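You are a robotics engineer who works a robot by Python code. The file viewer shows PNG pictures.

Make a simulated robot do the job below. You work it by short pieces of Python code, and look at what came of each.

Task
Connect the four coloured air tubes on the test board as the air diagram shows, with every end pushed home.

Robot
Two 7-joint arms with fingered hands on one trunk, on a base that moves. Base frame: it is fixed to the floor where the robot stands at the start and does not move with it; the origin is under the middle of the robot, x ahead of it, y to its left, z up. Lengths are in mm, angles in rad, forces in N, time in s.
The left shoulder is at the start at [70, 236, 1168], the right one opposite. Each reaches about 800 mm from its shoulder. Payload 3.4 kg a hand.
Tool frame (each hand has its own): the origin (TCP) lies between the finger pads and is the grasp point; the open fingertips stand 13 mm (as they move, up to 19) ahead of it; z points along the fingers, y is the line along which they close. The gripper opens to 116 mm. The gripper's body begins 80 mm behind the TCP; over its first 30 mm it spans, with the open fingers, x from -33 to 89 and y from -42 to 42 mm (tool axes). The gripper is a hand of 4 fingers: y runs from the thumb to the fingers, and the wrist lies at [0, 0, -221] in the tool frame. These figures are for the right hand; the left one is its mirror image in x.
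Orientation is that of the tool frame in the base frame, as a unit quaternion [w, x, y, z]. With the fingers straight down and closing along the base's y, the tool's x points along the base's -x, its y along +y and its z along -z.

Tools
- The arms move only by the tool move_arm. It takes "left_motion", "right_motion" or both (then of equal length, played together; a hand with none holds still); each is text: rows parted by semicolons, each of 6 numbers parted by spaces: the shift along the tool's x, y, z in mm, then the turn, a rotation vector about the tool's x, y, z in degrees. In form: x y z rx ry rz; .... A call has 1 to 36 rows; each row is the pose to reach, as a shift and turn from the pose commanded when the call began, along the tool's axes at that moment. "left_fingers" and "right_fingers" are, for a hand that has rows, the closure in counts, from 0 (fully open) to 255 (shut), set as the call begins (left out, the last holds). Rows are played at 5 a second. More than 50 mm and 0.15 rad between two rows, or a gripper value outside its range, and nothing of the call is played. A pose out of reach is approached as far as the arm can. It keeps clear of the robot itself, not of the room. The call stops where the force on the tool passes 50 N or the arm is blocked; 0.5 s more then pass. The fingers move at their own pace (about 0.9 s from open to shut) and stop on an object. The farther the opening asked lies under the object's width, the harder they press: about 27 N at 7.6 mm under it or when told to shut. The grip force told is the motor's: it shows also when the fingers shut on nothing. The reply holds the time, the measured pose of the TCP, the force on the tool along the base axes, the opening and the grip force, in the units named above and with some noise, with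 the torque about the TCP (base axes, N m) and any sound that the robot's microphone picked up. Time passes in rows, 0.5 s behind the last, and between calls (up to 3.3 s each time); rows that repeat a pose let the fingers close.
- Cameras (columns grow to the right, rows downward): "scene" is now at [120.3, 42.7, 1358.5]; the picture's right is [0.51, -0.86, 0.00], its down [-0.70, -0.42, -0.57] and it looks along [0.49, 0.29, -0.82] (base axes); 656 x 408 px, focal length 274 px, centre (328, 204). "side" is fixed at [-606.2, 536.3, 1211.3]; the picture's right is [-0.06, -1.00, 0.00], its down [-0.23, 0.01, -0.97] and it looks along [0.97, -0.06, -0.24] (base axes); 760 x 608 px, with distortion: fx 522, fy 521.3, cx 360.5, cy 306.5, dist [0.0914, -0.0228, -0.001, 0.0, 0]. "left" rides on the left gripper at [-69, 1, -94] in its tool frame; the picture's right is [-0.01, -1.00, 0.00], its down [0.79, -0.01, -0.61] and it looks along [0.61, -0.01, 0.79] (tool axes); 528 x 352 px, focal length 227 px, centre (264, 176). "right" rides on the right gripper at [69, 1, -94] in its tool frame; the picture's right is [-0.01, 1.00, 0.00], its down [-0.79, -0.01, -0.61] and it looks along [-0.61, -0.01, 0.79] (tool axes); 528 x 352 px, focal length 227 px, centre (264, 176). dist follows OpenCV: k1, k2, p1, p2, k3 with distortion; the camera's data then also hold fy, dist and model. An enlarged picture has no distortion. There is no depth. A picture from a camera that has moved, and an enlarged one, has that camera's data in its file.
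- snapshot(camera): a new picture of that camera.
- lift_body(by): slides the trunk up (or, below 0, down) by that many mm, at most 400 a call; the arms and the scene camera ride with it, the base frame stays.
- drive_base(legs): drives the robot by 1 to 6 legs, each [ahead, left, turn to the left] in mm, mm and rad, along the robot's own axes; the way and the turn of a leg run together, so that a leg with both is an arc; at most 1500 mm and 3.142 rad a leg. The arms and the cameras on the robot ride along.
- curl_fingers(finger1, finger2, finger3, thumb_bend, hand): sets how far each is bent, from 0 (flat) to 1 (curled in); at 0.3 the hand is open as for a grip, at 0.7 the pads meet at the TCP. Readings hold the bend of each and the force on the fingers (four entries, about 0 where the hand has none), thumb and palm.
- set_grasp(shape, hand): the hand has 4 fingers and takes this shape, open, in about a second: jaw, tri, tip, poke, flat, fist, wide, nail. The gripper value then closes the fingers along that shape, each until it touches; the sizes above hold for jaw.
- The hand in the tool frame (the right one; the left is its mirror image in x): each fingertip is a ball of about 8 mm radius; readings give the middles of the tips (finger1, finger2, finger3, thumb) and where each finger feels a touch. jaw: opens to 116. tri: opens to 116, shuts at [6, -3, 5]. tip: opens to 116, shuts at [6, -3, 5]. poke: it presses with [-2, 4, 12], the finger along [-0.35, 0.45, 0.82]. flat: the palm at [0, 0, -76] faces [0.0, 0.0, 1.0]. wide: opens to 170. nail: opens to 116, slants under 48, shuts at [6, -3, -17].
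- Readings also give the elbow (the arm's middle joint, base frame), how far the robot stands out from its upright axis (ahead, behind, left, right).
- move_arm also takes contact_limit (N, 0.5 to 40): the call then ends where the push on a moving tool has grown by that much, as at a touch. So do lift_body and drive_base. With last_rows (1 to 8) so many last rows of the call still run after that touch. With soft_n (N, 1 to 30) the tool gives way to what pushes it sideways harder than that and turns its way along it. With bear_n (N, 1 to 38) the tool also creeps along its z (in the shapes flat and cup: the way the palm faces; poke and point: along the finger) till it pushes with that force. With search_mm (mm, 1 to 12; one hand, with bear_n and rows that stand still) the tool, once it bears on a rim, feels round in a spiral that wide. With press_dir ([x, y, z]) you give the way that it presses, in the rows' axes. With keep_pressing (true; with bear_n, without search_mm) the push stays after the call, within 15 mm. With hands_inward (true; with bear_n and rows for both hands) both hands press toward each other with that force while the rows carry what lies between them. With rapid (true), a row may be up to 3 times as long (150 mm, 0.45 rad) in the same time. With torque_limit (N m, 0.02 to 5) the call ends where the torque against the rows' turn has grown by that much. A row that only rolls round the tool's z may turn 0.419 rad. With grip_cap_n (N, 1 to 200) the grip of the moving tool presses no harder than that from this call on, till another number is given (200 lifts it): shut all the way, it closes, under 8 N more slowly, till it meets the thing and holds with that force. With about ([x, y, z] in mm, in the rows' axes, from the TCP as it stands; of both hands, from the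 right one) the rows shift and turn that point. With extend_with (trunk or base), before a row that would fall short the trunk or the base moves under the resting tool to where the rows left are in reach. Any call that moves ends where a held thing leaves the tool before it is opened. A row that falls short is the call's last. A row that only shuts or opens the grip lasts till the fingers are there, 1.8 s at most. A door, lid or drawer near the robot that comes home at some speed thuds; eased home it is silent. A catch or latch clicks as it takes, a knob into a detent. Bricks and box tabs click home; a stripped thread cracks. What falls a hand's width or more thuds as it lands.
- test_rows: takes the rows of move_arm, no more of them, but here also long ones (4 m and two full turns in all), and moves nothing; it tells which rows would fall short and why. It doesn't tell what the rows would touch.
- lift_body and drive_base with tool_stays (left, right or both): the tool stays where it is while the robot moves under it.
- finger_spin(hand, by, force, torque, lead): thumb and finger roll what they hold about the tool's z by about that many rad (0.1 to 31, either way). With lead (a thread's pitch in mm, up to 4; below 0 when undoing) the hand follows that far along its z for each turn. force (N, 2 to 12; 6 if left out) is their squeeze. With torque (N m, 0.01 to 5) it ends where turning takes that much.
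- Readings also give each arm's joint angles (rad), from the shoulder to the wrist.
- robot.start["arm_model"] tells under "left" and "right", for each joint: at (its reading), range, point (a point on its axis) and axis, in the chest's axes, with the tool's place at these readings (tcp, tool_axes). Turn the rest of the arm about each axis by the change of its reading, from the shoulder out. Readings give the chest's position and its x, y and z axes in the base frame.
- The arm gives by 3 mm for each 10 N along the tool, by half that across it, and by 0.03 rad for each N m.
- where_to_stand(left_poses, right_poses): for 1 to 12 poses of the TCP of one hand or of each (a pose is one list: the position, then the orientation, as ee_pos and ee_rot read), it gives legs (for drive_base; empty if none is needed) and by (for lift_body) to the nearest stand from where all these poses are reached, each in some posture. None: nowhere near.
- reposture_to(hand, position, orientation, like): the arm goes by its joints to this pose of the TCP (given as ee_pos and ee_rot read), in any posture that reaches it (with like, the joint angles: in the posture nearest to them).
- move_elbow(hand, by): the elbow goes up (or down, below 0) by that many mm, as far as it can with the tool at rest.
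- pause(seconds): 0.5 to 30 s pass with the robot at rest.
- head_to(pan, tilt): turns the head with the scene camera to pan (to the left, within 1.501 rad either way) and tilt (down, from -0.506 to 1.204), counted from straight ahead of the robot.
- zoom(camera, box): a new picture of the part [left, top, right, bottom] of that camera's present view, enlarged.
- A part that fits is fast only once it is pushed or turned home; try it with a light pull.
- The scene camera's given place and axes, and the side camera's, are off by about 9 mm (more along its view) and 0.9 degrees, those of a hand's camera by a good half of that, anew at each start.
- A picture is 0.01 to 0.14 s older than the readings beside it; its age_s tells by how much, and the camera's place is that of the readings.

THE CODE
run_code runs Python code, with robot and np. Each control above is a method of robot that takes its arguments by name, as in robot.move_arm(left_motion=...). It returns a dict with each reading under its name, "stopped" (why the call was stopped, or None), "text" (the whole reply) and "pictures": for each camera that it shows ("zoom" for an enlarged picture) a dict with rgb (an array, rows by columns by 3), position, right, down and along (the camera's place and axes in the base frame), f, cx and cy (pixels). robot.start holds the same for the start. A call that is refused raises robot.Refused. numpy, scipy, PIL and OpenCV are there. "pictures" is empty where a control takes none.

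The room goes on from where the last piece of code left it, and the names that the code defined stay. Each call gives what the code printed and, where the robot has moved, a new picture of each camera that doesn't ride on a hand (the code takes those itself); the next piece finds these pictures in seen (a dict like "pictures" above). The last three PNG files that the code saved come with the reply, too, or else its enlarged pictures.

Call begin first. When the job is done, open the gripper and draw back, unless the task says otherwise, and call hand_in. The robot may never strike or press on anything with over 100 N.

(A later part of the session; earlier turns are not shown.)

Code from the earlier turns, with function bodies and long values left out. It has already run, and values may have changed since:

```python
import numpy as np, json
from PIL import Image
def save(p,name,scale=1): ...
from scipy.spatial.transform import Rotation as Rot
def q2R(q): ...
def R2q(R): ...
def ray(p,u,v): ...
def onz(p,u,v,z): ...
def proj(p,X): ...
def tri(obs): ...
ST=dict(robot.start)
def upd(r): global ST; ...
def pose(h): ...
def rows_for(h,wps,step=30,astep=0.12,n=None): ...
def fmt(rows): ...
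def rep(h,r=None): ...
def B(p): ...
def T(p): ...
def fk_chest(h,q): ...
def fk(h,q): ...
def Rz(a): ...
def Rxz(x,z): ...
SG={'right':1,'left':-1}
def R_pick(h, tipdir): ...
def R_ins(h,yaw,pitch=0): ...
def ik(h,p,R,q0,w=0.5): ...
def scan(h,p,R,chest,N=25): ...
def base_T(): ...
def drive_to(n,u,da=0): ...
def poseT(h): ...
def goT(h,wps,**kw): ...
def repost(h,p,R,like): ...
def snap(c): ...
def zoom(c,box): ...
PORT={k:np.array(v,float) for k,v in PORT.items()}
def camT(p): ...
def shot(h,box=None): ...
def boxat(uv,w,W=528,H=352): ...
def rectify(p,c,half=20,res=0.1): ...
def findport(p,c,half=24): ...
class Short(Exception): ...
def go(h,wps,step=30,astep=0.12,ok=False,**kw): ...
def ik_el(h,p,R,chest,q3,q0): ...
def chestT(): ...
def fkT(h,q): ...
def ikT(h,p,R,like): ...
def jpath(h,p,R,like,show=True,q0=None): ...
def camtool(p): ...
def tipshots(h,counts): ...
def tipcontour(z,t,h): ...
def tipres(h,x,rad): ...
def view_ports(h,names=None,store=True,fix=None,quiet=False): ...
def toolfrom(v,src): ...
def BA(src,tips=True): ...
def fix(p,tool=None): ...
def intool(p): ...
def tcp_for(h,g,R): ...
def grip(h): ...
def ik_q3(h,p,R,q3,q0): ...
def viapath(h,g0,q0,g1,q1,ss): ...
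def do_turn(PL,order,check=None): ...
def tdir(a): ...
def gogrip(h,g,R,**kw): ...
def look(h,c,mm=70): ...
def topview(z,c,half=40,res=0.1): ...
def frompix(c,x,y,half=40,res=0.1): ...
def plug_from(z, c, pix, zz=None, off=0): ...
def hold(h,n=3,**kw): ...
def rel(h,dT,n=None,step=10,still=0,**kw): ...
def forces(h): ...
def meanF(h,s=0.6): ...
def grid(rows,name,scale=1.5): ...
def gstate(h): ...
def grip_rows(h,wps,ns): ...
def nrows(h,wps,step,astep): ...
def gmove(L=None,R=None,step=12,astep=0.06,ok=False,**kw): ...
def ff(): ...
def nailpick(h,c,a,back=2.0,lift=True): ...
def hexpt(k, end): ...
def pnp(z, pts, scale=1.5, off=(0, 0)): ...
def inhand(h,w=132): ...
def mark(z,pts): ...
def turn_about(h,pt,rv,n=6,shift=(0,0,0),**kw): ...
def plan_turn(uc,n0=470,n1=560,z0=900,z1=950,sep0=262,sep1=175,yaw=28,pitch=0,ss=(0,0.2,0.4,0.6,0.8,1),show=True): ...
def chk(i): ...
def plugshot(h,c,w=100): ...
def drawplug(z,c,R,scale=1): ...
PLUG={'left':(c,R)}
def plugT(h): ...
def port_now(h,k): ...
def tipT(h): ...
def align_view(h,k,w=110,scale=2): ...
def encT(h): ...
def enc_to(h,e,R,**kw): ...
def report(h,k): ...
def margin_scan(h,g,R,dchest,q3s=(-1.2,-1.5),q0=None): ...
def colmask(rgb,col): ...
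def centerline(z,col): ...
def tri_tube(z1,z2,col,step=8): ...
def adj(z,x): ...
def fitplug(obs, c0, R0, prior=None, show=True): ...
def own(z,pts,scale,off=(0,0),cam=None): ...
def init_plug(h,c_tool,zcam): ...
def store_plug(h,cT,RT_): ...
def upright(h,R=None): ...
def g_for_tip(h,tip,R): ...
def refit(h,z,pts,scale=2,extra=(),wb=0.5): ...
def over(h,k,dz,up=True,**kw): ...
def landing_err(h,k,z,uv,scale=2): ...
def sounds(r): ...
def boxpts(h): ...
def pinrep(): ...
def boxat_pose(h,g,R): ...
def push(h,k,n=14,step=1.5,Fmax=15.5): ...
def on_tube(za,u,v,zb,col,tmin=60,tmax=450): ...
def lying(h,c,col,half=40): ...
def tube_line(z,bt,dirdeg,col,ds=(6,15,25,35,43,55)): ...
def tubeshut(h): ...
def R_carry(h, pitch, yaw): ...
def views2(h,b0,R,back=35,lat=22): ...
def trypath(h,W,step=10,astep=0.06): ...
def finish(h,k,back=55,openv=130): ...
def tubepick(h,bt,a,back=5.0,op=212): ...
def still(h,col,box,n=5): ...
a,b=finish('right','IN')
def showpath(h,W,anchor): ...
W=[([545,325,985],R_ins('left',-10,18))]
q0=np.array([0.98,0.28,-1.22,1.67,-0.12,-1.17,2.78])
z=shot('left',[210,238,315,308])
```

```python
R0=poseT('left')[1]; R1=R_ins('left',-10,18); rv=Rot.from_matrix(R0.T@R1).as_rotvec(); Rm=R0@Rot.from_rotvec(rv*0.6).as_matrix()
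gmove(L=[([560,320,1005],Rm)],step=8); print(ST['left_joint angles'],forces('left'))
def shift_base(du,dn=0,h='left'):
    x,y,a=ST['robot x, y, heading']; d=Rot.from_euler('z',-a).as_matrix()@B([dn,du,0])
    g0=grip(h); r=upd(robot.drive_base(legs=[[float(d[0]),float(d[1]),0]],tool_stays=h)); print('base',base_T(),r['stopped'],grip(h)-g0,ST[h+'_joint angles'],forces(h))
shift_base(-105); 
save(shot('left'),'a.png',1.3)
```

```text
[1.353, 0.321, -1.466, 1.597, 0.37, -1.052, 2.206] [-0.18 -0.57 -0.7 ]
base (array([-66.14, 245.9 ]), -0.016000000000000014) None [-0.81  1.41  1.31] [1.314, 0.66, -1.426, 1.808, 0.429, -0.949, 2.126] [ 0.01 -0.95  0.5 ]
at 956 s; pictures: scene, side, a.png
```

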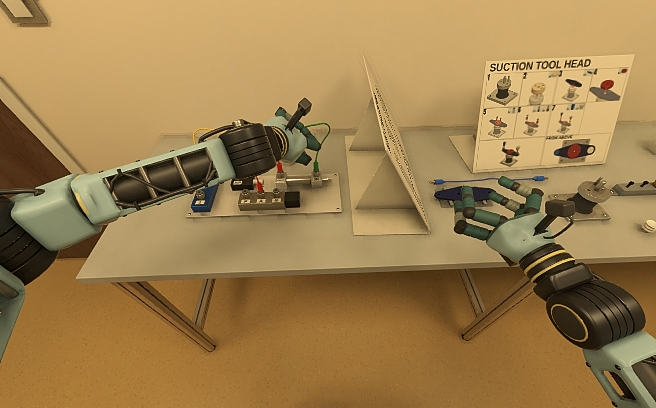

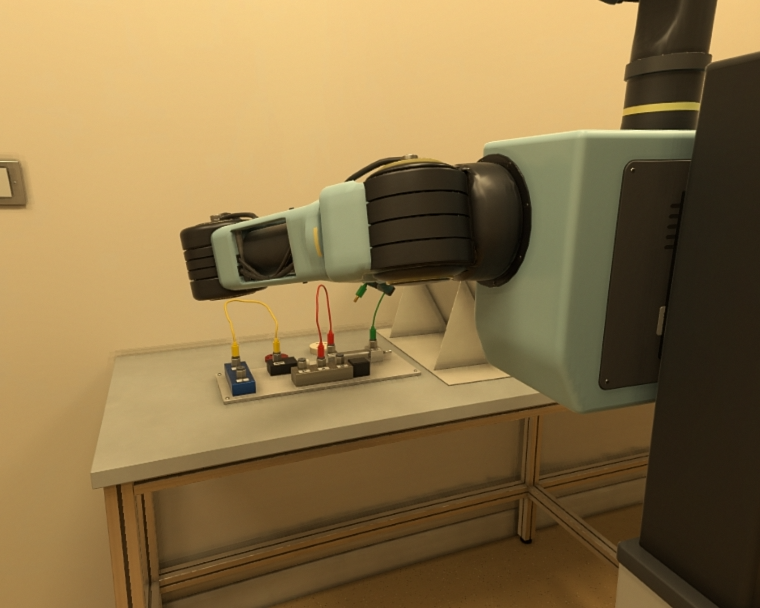

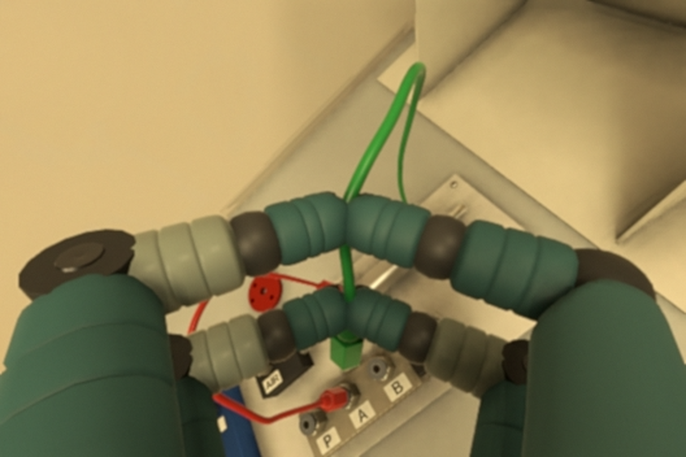

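```python
shift_base(-100)
r=upd(robot.move_elbow(hand='left',by=-130)); print(r['stopped'],ST['left_joint angles'],T(ST['left_elbow']),grip('left'))
W=[([552,328,980],R_ins('left',5,18)),([548,350,955],R_ins('left',32,14))]
showpath('left',W,PORT['IN']+[0,0,30]); trypath('left',W)
```

```text
base (array([-68.99, 149.79]), -0.013000000000000012) None [ 0.7  -3.44 -1.28] [1.295, 0.958, -1.407, 1.894, 0.548, -0.761, 1.998] [0.31 0.32 0.5 ]
None [0.62, 0.618, -0.534, 1.895, 0.485, -1.031, 1.41] [162.82 531.88 995.9 ] [ 560.25  319.73 1005.27]
[558. 322. 997.] [ 0.5   0.5  -0.46  1.92  0.23 -1.02  1.67] 0.0 tether 161.0
[555. 325. 988.] [ 0.4   0.36 -0.4   1.93 -0.04 -1.03  1.91] 0.0 tether 159.0
[552. 328. 980.] [ 0.33  0.22 -0.36  1.92 -0.29 -1.05  2.15] 0.0 tether 157.0
[551. 335. 972.] [ 0.33  0.14 -0.39  1.87 -0.53 -1.09  2.28] 0.0 tether 155.0
[549. 343. 963.] [ 0.34  0.08 -0.42  1.79 -0.75 -1.16  2.43] 0.0 tether 154.0
[548. 350. 955.] [ 0.37  0.02 -0.44  1.69 -0.92 -1.24  2.57] 0.0 tether 154.0
23 every row is in reach
left fingertips at the last pose, as now bent (base frame): [[413.0, 509.0, 993.0], [408.0, 499.0, 957.0], [415.0, 493.0, 957.0], [422.0, 501.0, 993.0]]
at 960 s; pictures: scene, side
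```

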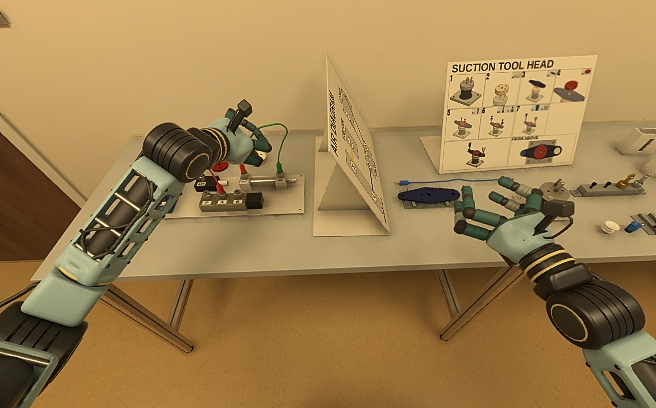

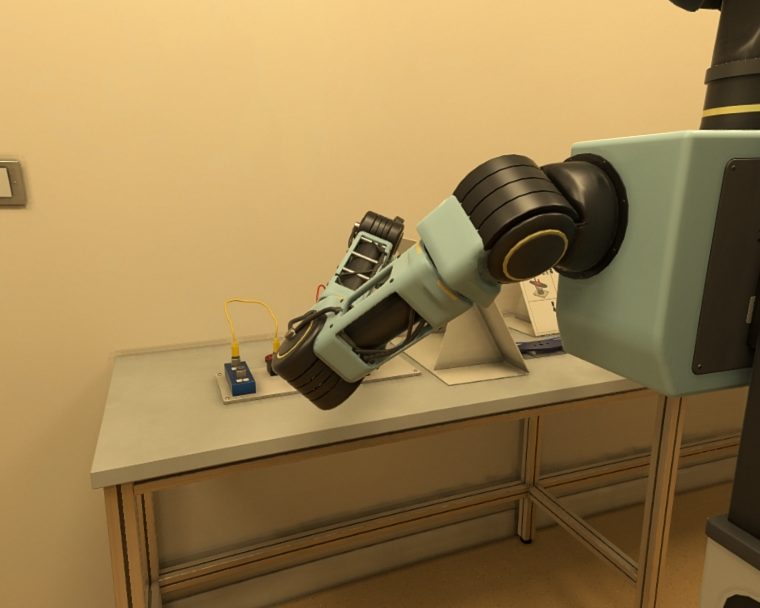

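```python
gmove(L=W,step=8); print(ST['left_joint angles'],forces('left'),T(ST['left_elbow'])); gstate('left')
s,X=port_now('left','B'); print(s,X,X-PORT['B'])
z=shot('left',[210,238,315,308]); save(z,'a.png',2); save(shot('left'),'b.png',1.3)
sd=shot('side',[290,280,400,368]); save(sd,'c.png',0.9)
```

```text
[0.344, -0.01, -0.417, 1.698, -0.953, -1.216, 2.548] [ 0.88  0.45 -0.1 ] [121.35 371.28 918.  ]
left w 0.3 gf 12.4 [0.0, 0.0, 0.0, 0.0, 0.0, 0.1] [[-19.2, 6.7, -15.8], [18.8, 5.3, -16.9], [18.5, -5.8, -18.0], [-18.6, -5.1, -16.5]] F [ 0.88  0.45 -0.1 ] grip [546.82 348.65 955.74]
0.31132781505584717 [555.33 373.36 856.33] [-2.7 -5.   0. ]
at 966 s; pictures: scene, side, a.png, b.png, c.png
```

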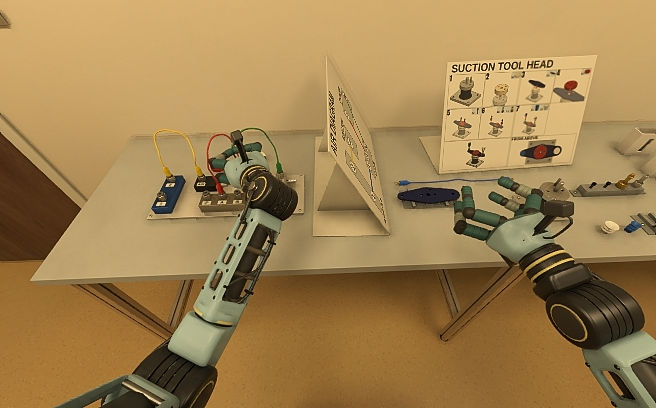

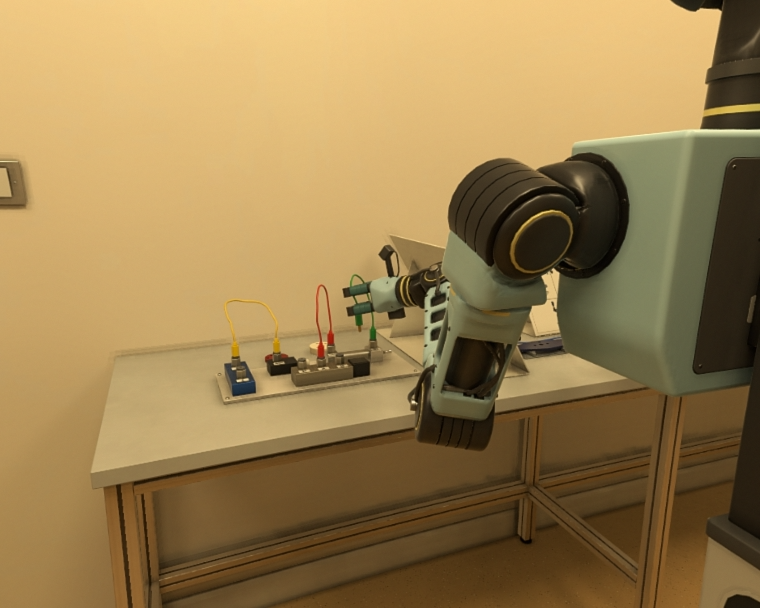

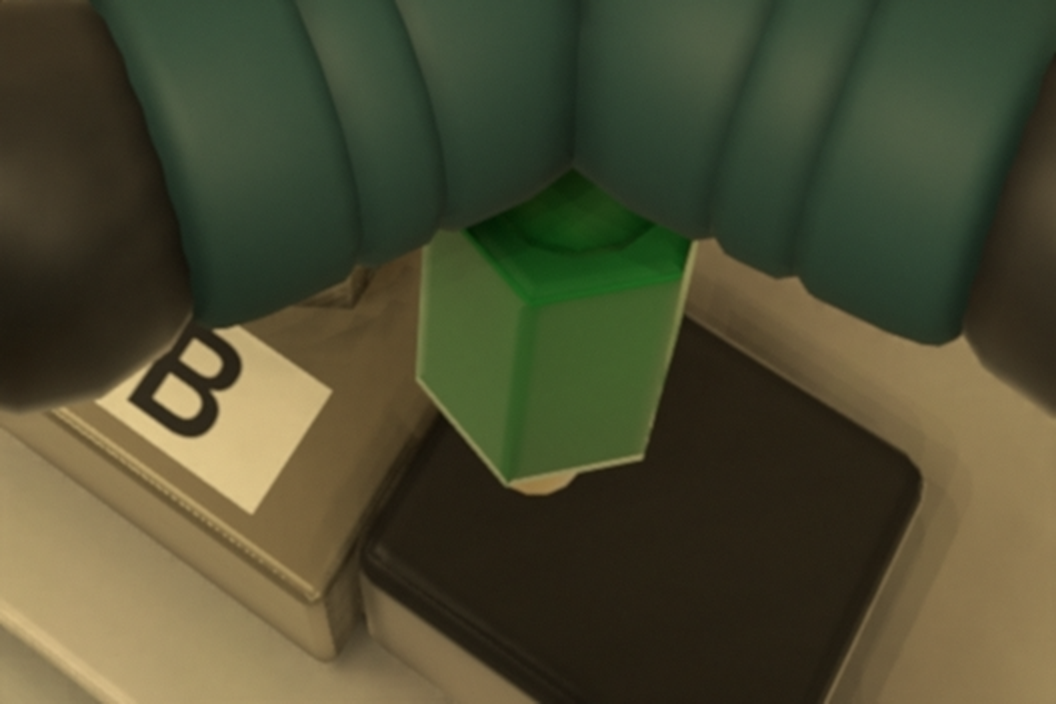

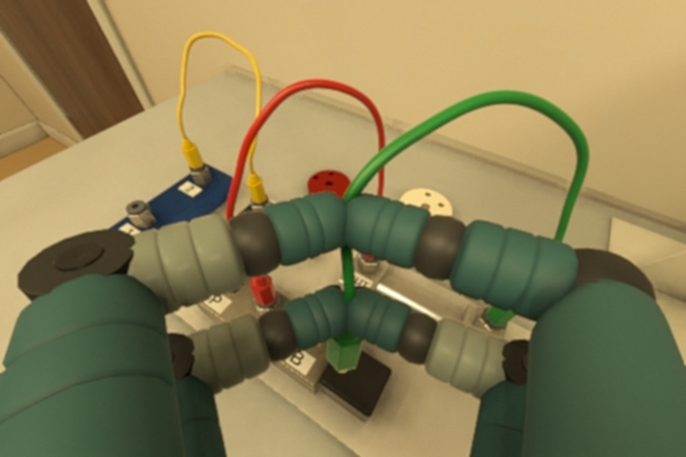

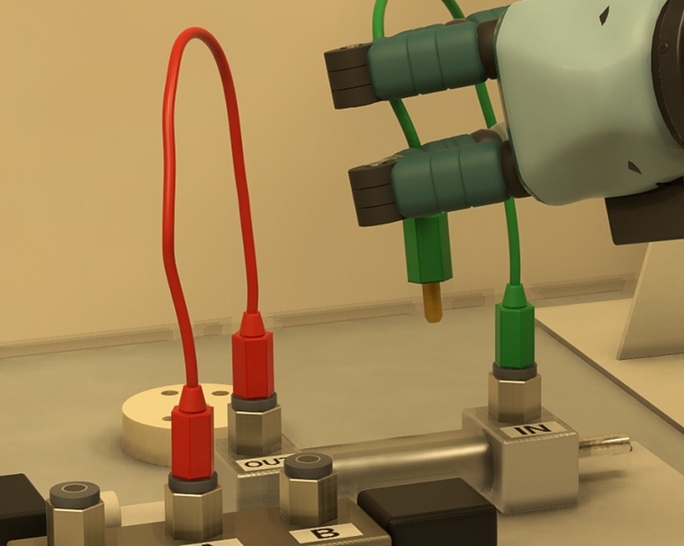

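```python
Rq=PLUG['left'][1]; PLUG['left']=(np.array([25.3,0.8,-14.5])+19*Rq[:,2],Rq)
refit('left',z,[(1,-1,679,281),(2,-1,528,307),(1,1,644,459),(2,1,506,485),(3,1,418,379)],wb=1.2)
Rr=upright('left'); print(Rr[:,2],Rr[:,1])
gmove(L=[(g_for_tip('left',PORT['B']+[-3,-3,15],Rr),Rr)],step=5,astep=0.04); hold('left',1); print(ST['left_joint angles'])
z,im=align_view('left','B'); Image.fromarray(im).save('a.png'); report('left','B')
sd=shot('side',[290,290,400,378]); save(sd,'c.png',0.9)
```

```text
fit centre [542.02 345.39 930.6 ] axis [-0.12 -0.04 -0.99] res 1.3
in tool [ 44.8   -0.15 -12.66] [0.99 0.03 0.12] boot top [ 25.94  -0.72 -14.91]
[ 0.84  0.52 -0.12] [-0.53  0.85 -0.03]
[0.295, 0.089, -0.426, 1.609, -1.065, -1.08, 2.789]
rel. hole (fwd,left,up): plug [-3.54  1.31 42.47] tip [-3.77  1.4  16.47] axis [-0.01  0.   -1.  ] pads [-0.6   2.14 68.09] enc [  4.24   3.15 105.77]
at 968 s; pictures: scene, side, a.png, c.png
```

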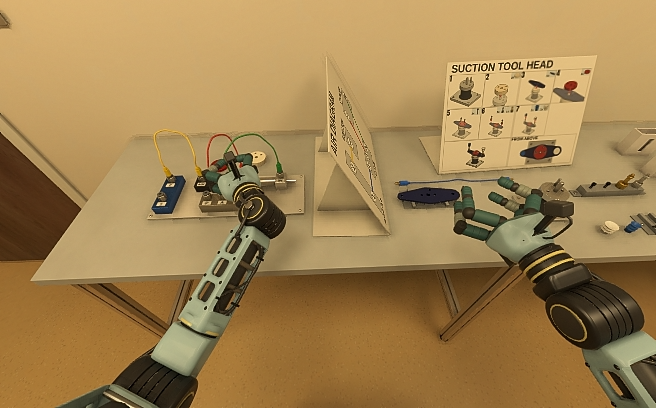

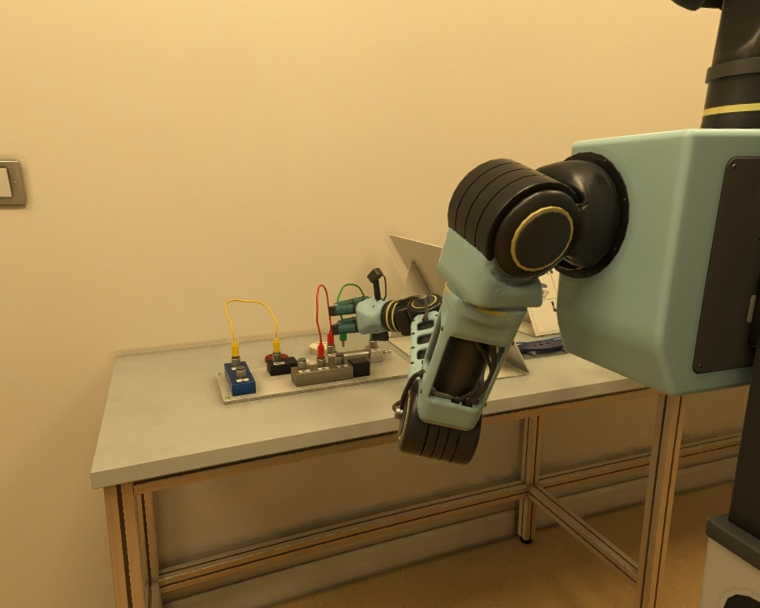

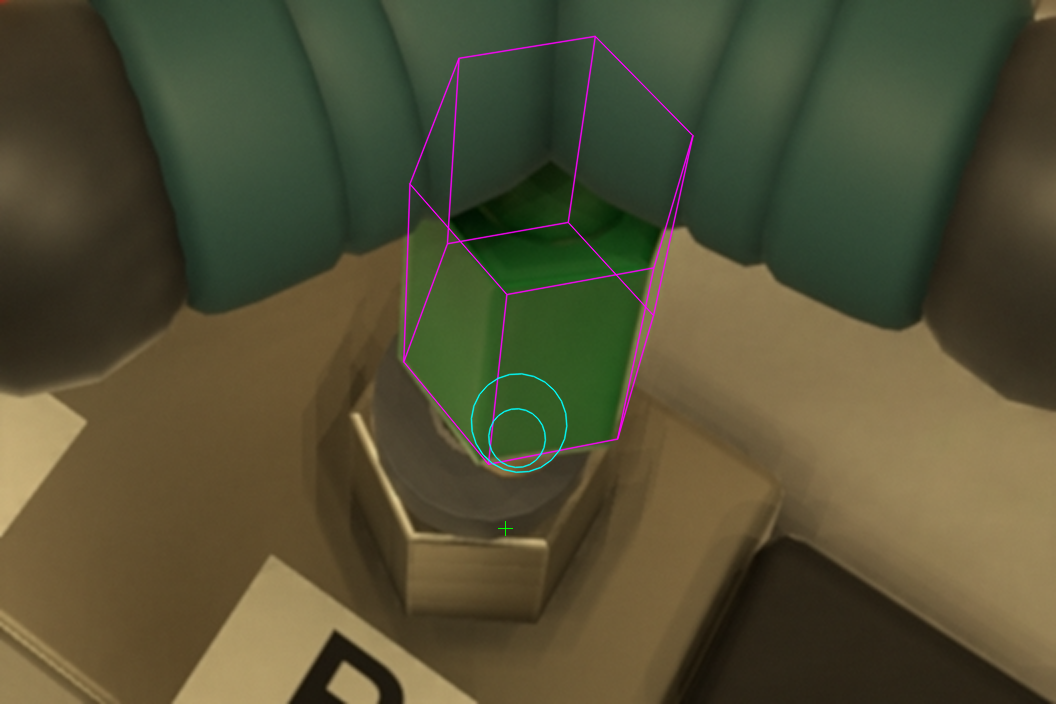

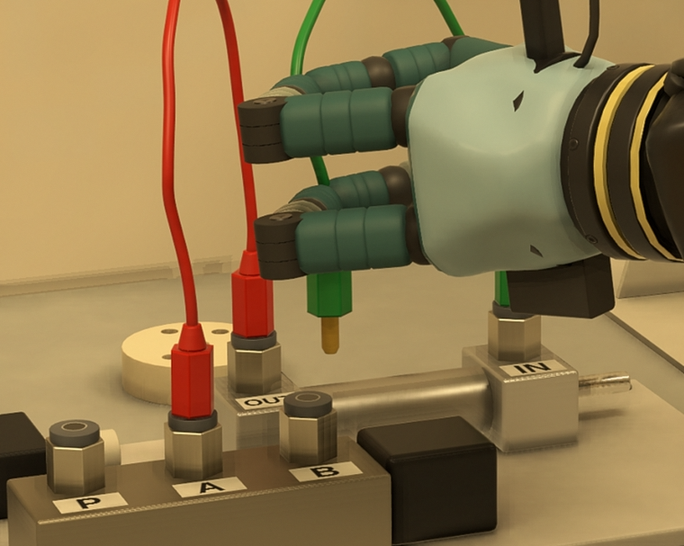

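```python
refit('left',z,[(1,-1,647,269),(2,-1,497,290),(1,1,610,445),(2,1,478,465),(3,1,398,359)],wb=1.0)
X=onz(fix(z),488/2,407/2,PORT['B'][2]); dP=X-PORT['B']; print(dP); PORT['B']=X.copy()
Rr=poseT('left')[1]
gmove(L=[(g_for_tip('left',X+[0,0,9],Rr),Rr)],step=3); hold('left',1); print(ST['left_joint angles'])
z,im=align_view('left','B'); Image.fromarray(im).save('a.png'); report('left','B')
sd=shot('side',[305,315,375,371]); save(sd,'c.png',0.8)
```

```text
fit centre [554.05 377.66 899.16] axis [-0.02 -0.   -1.  ] res 0.4
in tool [ 44.46   0.06 -12.91] [0.99 0.03 0.11] boot top [ 25.59  -0.59 -14.95]
[2.18 4.61 0.  ]
[0.309, 0.094, -0.419, 1.564, -1.072, -1.056, 2.822]
rel. hole (fwd,left,up): plug [ 0.51 -2.09 33.68] tip [ 0.06 -1.93  7.69] axis [-0.02  0.01 -1.  ] pads [ 3.6  -1.43 58.95] enc [ 8.35 -0.37 96.64]
at 970 s; pictures: scene, side, a.png, c.png
```

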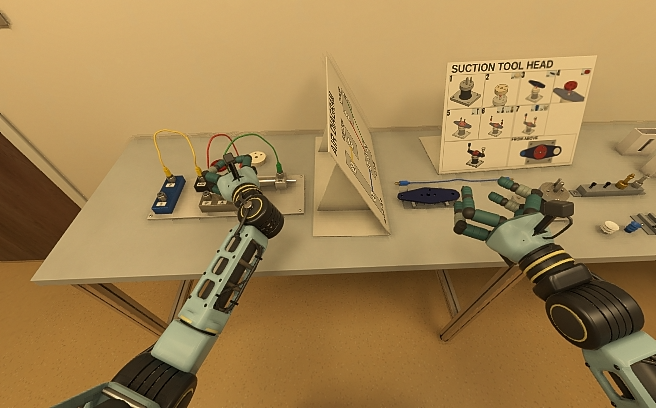

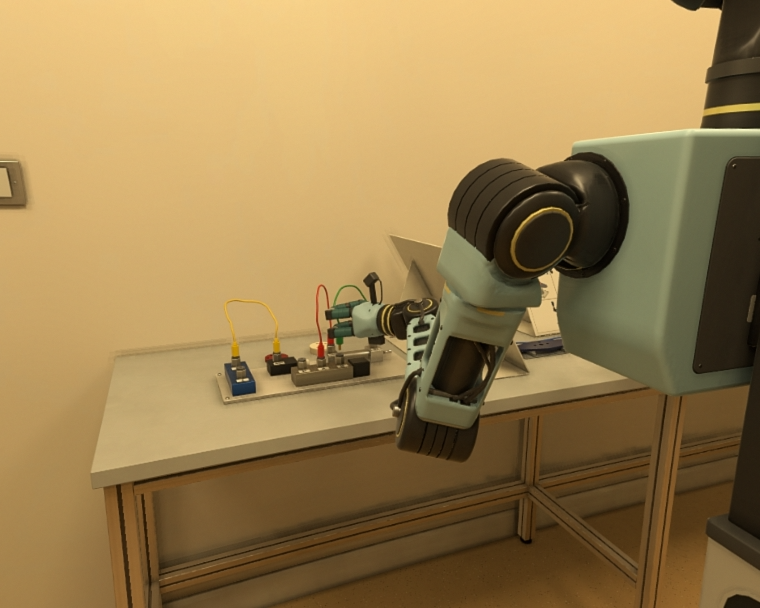

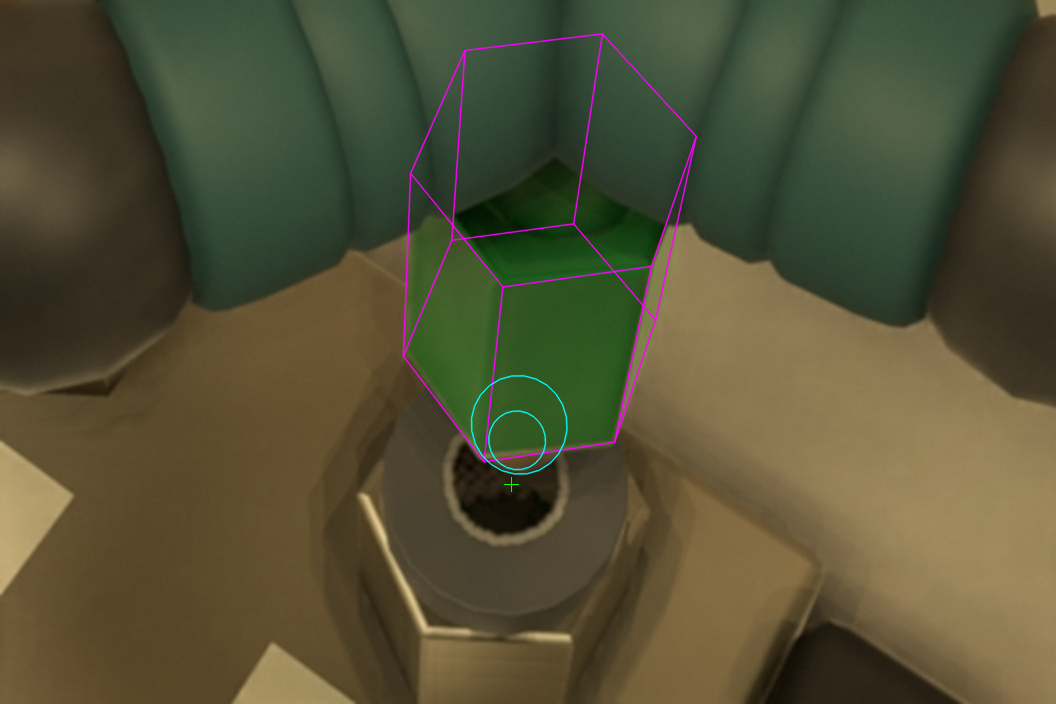

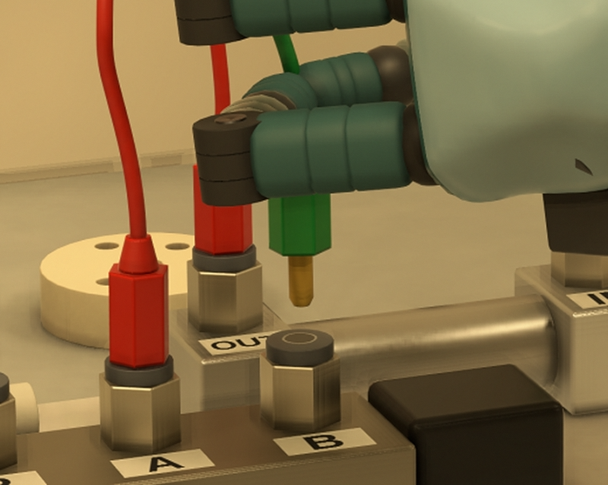

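```python
d=landing_err('left','B',z,(506,484))
r=rel('left',[d[0],d[1],-11.5],n=11,contact_limit=2.5); F=meanF('left'); print(r['stopped'],F,ST['left_joint angles']); report('left','B')
a=shot('side',[305,315,375,371])
z,im=align_view('left','B'); Image.fromarray(im).save('a.png'); save(a,'c.png',0.8)
```

```text
err [-0.19  0.29 -7.69]
None [-0.82  0.26 -0.28] [0.3, 0.096, -0.419, 1.539, -1.089, -1.042, 2.854]
rel. hole (fwd,left,up): plug [ 0.17 -1.1  22.98] tip [-0.28 -0.94 -3.01] axis [-0.02  0.01 -1.  ] pads [ 3.26 -0.45 48.25] enc [ 8.    0.6  85.94]
at 973 s; pictures: scene, side, a.png, c.png
```

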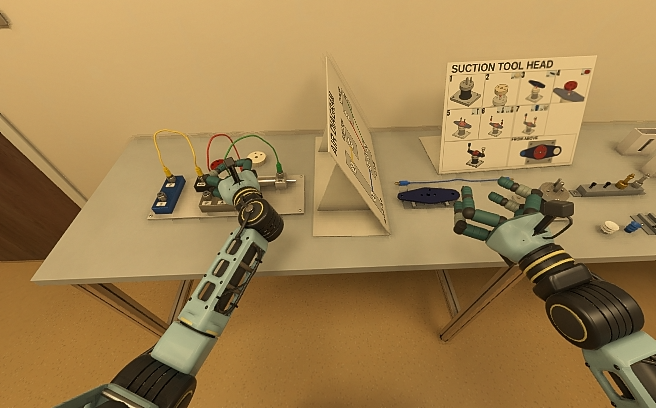

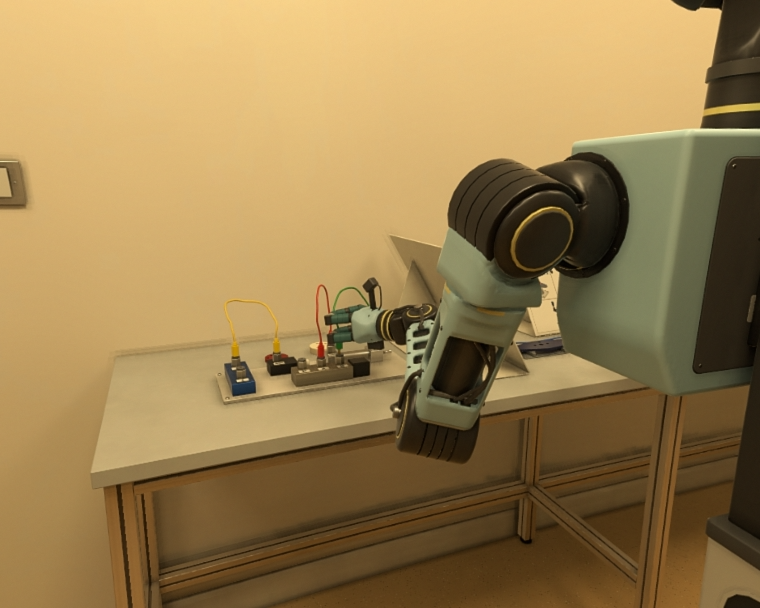

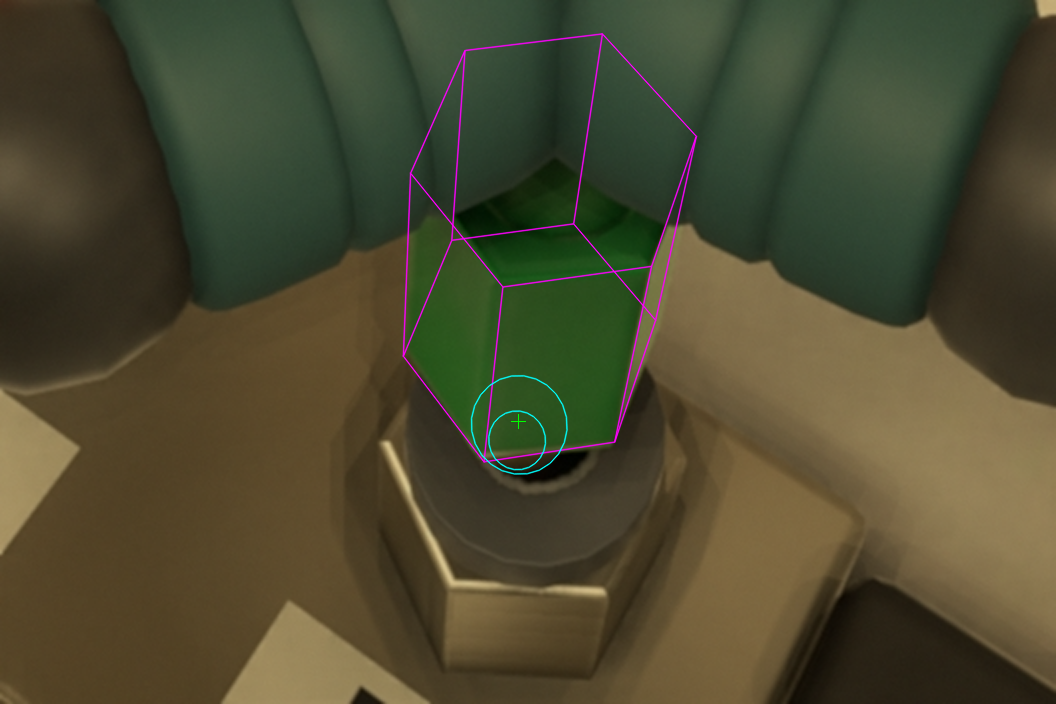

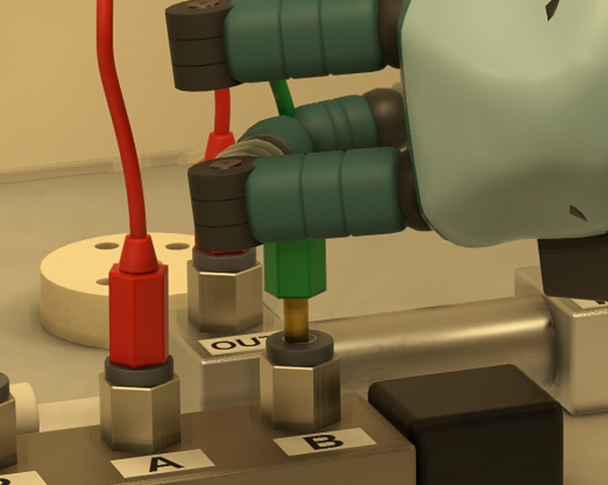

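```python
rel('left',-0.9*tdir(122),n=1,still=1)
hd=push('left','B',n=18)
z,im=align_view('left','B'); sd=shot('side',[305,315,375,371]); save(z,'a.png',1.2); save(sd,'b.png',0.8); gstate('left'); print(ST['left_joint angles'])
```

```text
0 None [ 4.2  1.  46. ] F [0.08 0.16 1.87] None
1 None [ 1.8  1.  45.4] F [0.33 0.14 2.94] None
2 None [ 4.   0.4 44.6] F [-0.01 -0.16  4.19] None
3 None [ 3.5  1.2 42.1] F [0.06 0.08 3.14] None
4 None [ 4.5  0.8 40.7] F [ 0.31 -0.02  5.6 ] None
5 None [ 4.7  0.1 39.8] F [-0.34 -0.27  7.13] None
6 None [ 4.3 -0.3 39.4] F [-0.31  0.48  9.05] None
7 None [ 4.1  0.3 39.6] F [ 0.16 -0.09 11.19] None
8 None [ 4.2 -0.  39.2] F [-0.7   1.28 13.15] None
9 None [ 3.5 -1.  34.6] F [-0.18  0.91 11.96] snap
10 None [ 3.3 -0.7 34.3] F [-0.26  0.19 11.51] None
11 None [ 3.2  0.4 33.2] F [-0.75  1.81 15.13] None
12 None [ 3.1  0.6 33.1] F [-0.87  1.22 16.32] None
left w 0.3 gf 27.0 [0.1, 0.0, 0.0, 0.1, 0.1, 0.0] [[-18.8, 7.1, -16.5], [19.2, 5.3, -18.3], [19.4, -4.7, -18.1], [-18.7, -4.3, -16.9]] F [-0.27  1.45 15.5 ] grip [563.31 383.58 889.42]
[0.302, 0.089, -0.422, 1.487, -1.117, -1.023, 2.906]
at 987 s; pictures: scene, side, a.png, b.png
```

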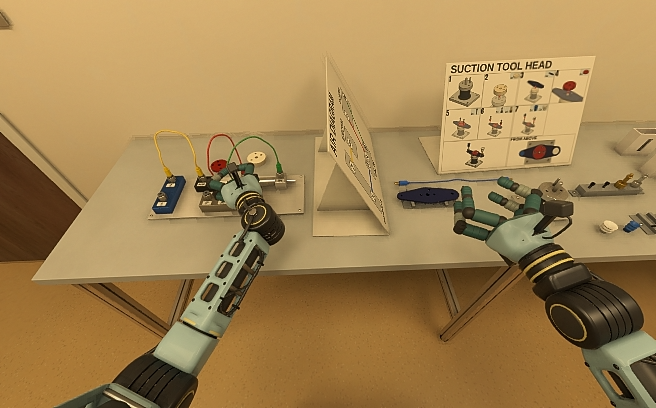

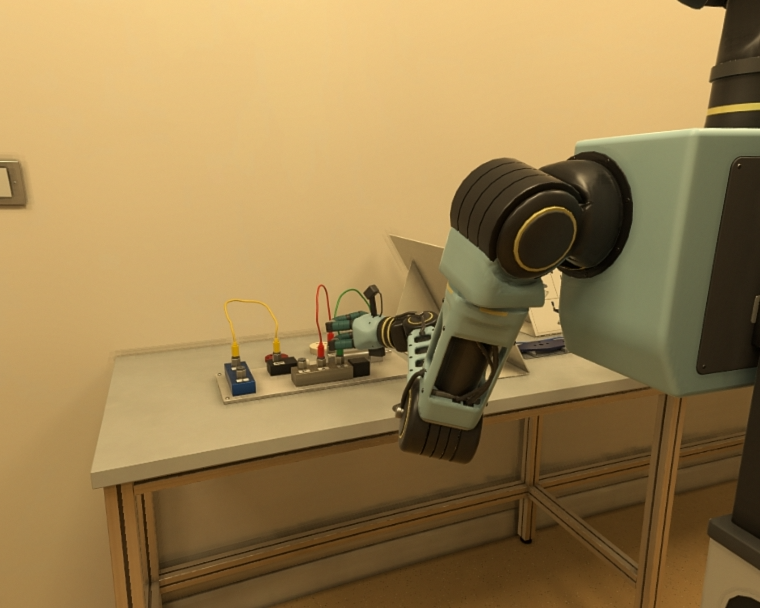

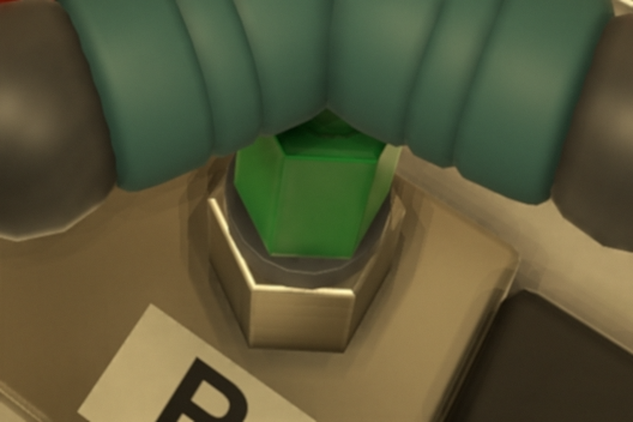

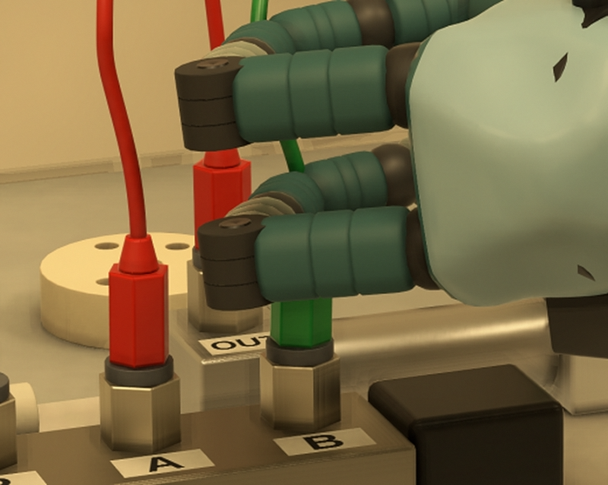

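```python
a,b=finish('left','B',openv=170,back=60)
gmove(L=[([440,330,960],R_ins('left',15,10)),([385,330,990],R_ins('left',-15,5))],step=12); print(ST['left_joint angles'])
grid([[a,b],[shot('left'),np.zeros((352,528,3),np.uint8)]],'a.png',1.1)
```

```text
ease [-1.6   1.75  3.7 ]
pull [ 5.8  1.4 36.6] [-1.07 -0.03 -6.2 ]
back None
!! left None [-6.91 -1.75  5.18] 0.043547665875922965 [-0.363, 0.742, -0.237, 2.51, -0.428, -0.641, 2.536]
Traceback (most recent call last):
  File "code174", line 2, in <module>
    gmove(L=[([440,330,960],R_ins('left',15,10)),([385,330,990],R_ins('left',-15,5))],step=12); print(ST['left_joint angles'])
    ~~~~~^^^^^^^^^^^^^^^^^^^^^^^^^^^^^^^^^^^^^^^^^^^^^^^^^^^^^^^^^^^^^^^^^^^^^^^^^^^^^^^^^^^^^
  File "code34", line 25, in gmove
    if not ok: raise Short('short')
               ^^^^^^^^^^^^^^^^^^^^
Short: short
at 1001 s; pictures: scene, side, 1584_zoom.png, 1589_zoom.png
```

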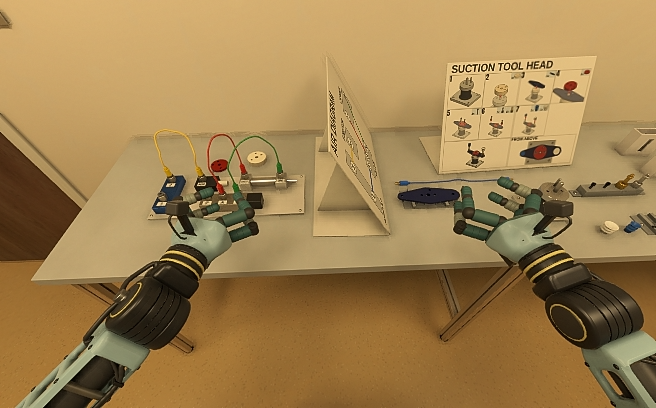

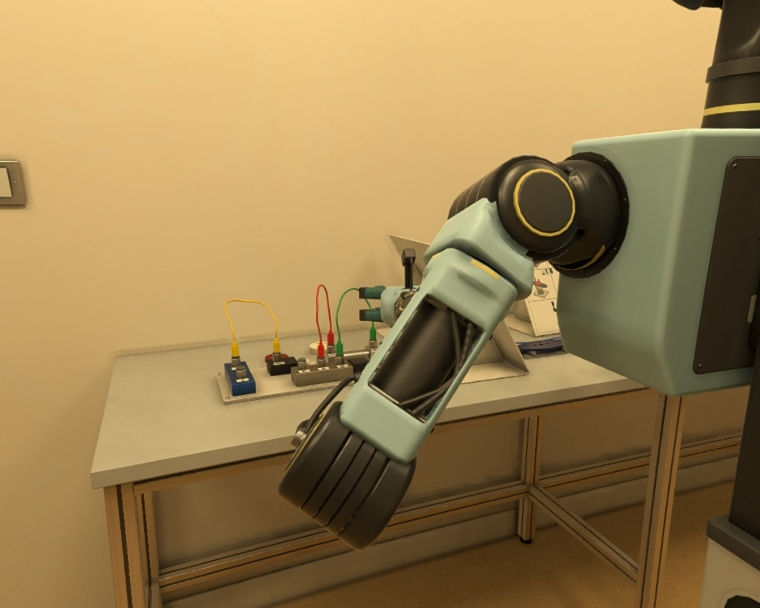

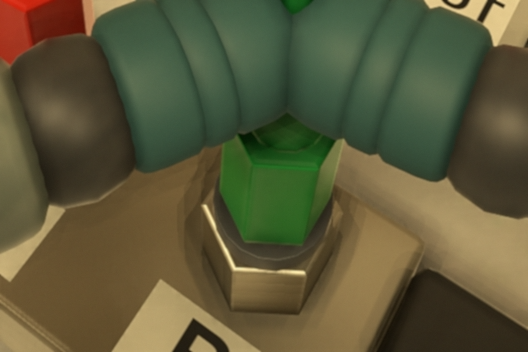

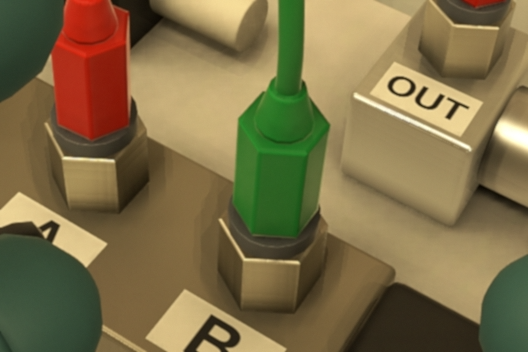

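```python
print(grip('right'),grip('left'),base_T())
gmove(R=[([470,-190,960],R_ins('right',5,20))],step=12,right_fingers=0)
r1=fix(shot('right')); save(r1,'a.png',2)
sd=shot('side',[480,260,720,400]); save(sd,'b.png',1.5)
sc=shot('scene',[380,130,580,254]); save(sc,'c.png',1.5)
```

```text
[ 374.92 -115.56  999.62] [391.91 331.75 984.82] (array([-68.99, 149.79]), -0.013000000000000012)
at 1004 s; pictures: scene, side, a.png, b.png, c.png
```

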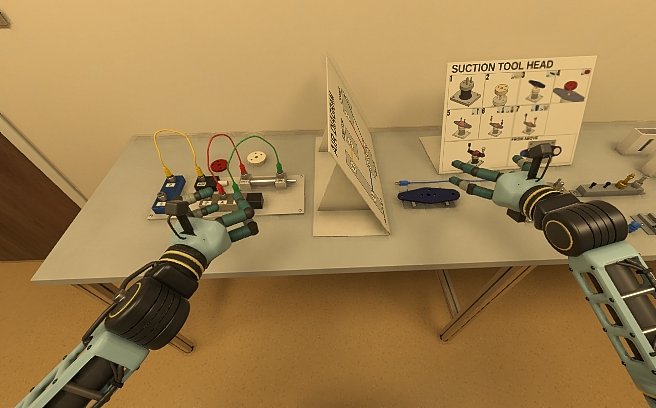

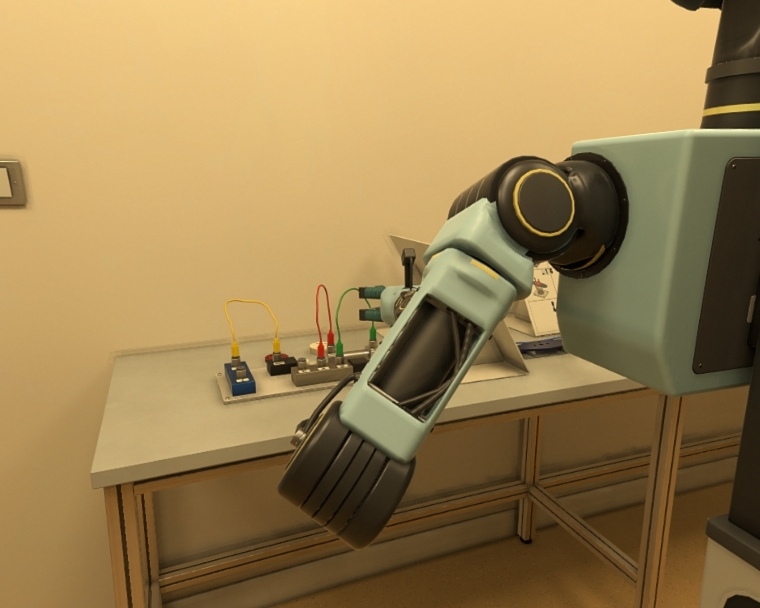

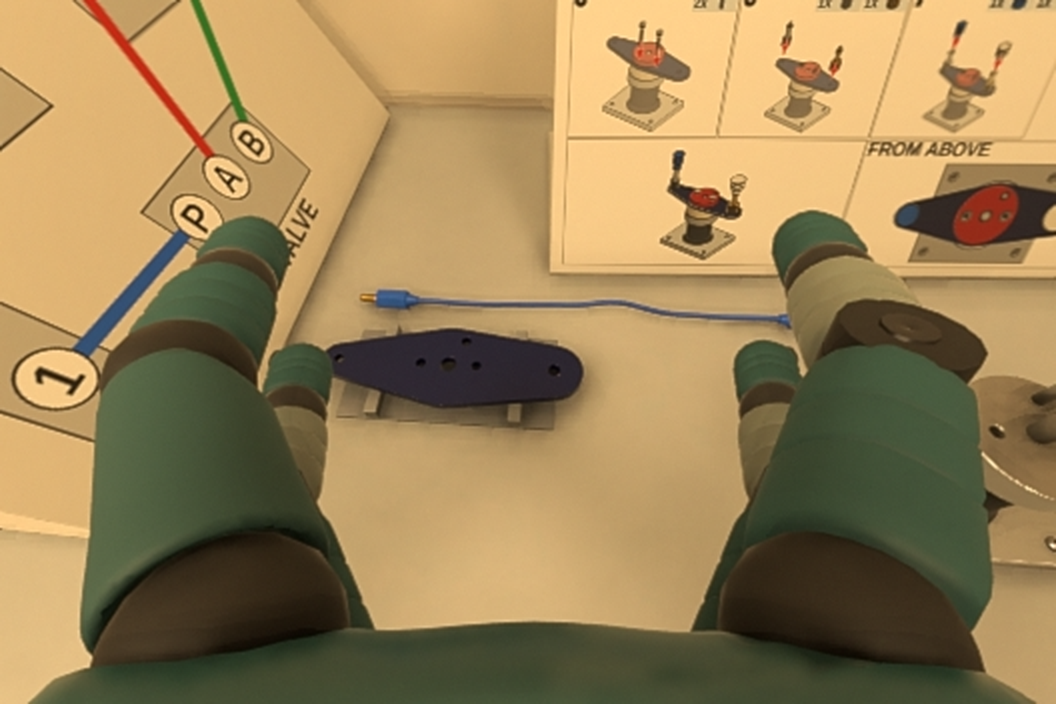

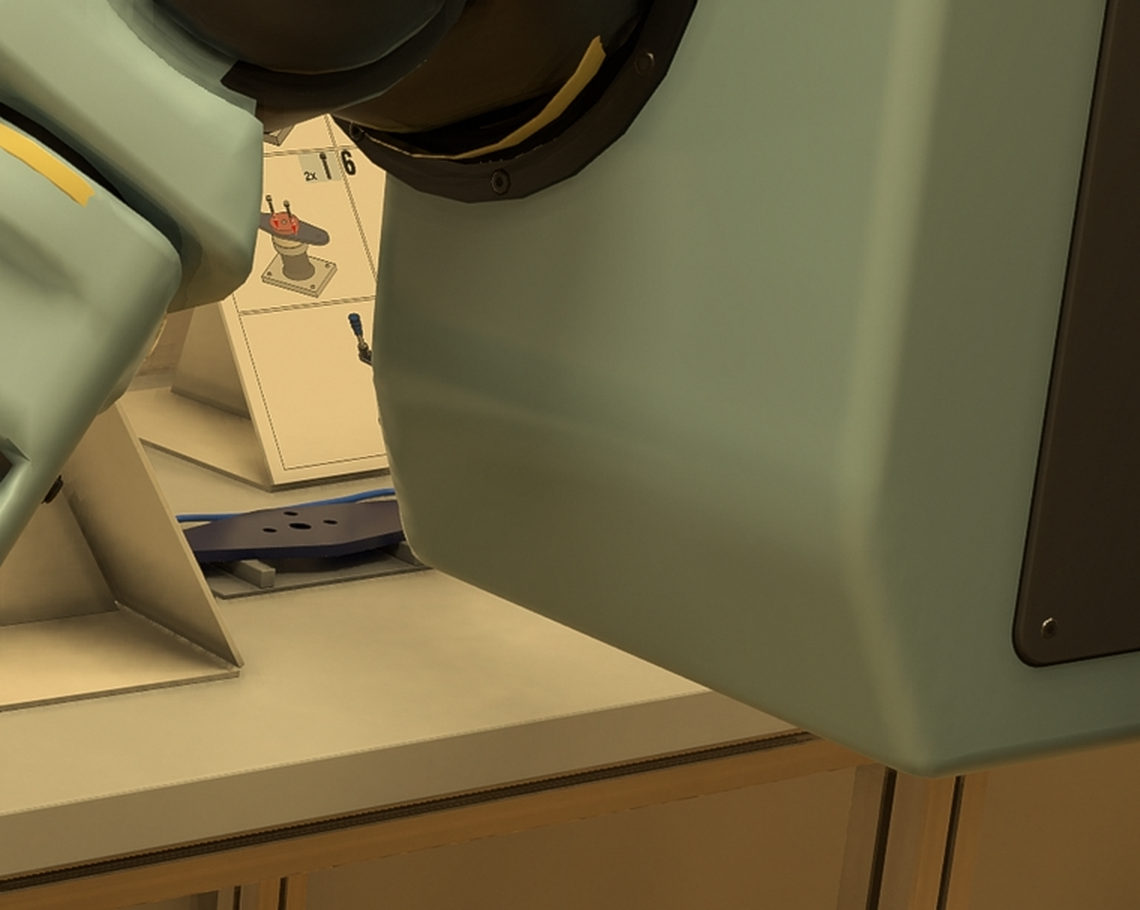

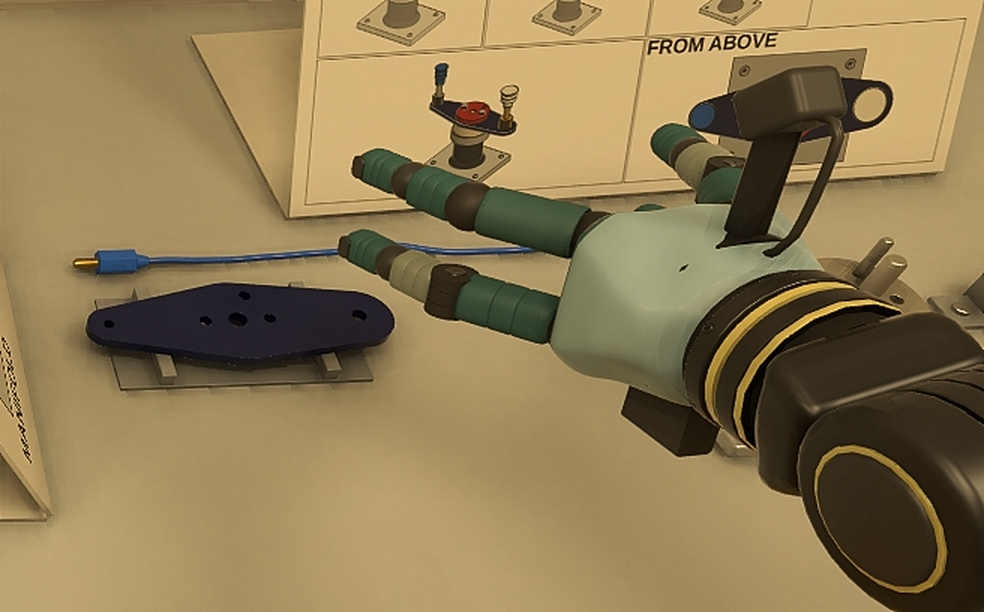

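```python
print('hole',tri([(r1,449/2,365/2),(sc,238/1.5,319/1.5)]))
print('sheet corner',tri([(r1,550/2,272/2),(sc,289/1.5,218/1.5)]))
for nme,(u,v,zz) in dict(tip=(361,297,806),boot=(420,300,806),t1=(520,303,802),t2=(610,302,802),t3=(680,315,802),boot2=(778,319,806),sheetL=(550,273,801),sheetM=(770,276,801),sheetR=(1050,277,801),back=(452,329,820),backL=(345,342,820),backR=(565,346,820),right=(584,372,820),baseBR=(528,329,802),baseFR=(555,430,802),baseBL=(364,329,802),fixt=(1000,567,806)).items():
    print(nme,onz(r1,u/2,v/2,zz).round(1))
hold('right',4,right_fingers=212); z=shot('right'); save(z,'a.png',2)
```

```text
hole (array([ 567.51, -129.03,  827.15]), [6.2, 6.2])
sheet corner (array([ 665.44, -188.39,  810.56]), [6.3, 6.3])
tip [626.5 -51.1 806. ]
boot [626.8 -95.5 806. ]
t1 [ 632.5 -168.9  802. ]
t2 [ 638.3 -235.5  802. ]
t3 [ 629.9 -286.   802. ]
boot2 [ 628.1 -353.3  806. ]
sheetL [ 664.8 -189.5  801. ]
sheetM [ 673.8 -359.1  801. ]
sheetR [ 687.9 -571.3  801. ]
back [ 592.9 -127.3  820. ]
backL [577.4 -58.9 820. ]
backR [ 584.8 -203.   820. ]
right [ 566.2 -215.5  820. ]
baseBR [ 609.3 -176.7  802. ]
baseFR [ 533.7 -199.7  802. ]
baseBL [600.8 -59.3 802. ]
fixt [ 473.5 -433.1  806. ]
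at 1006 s; pictures: scene, side, a.png
```

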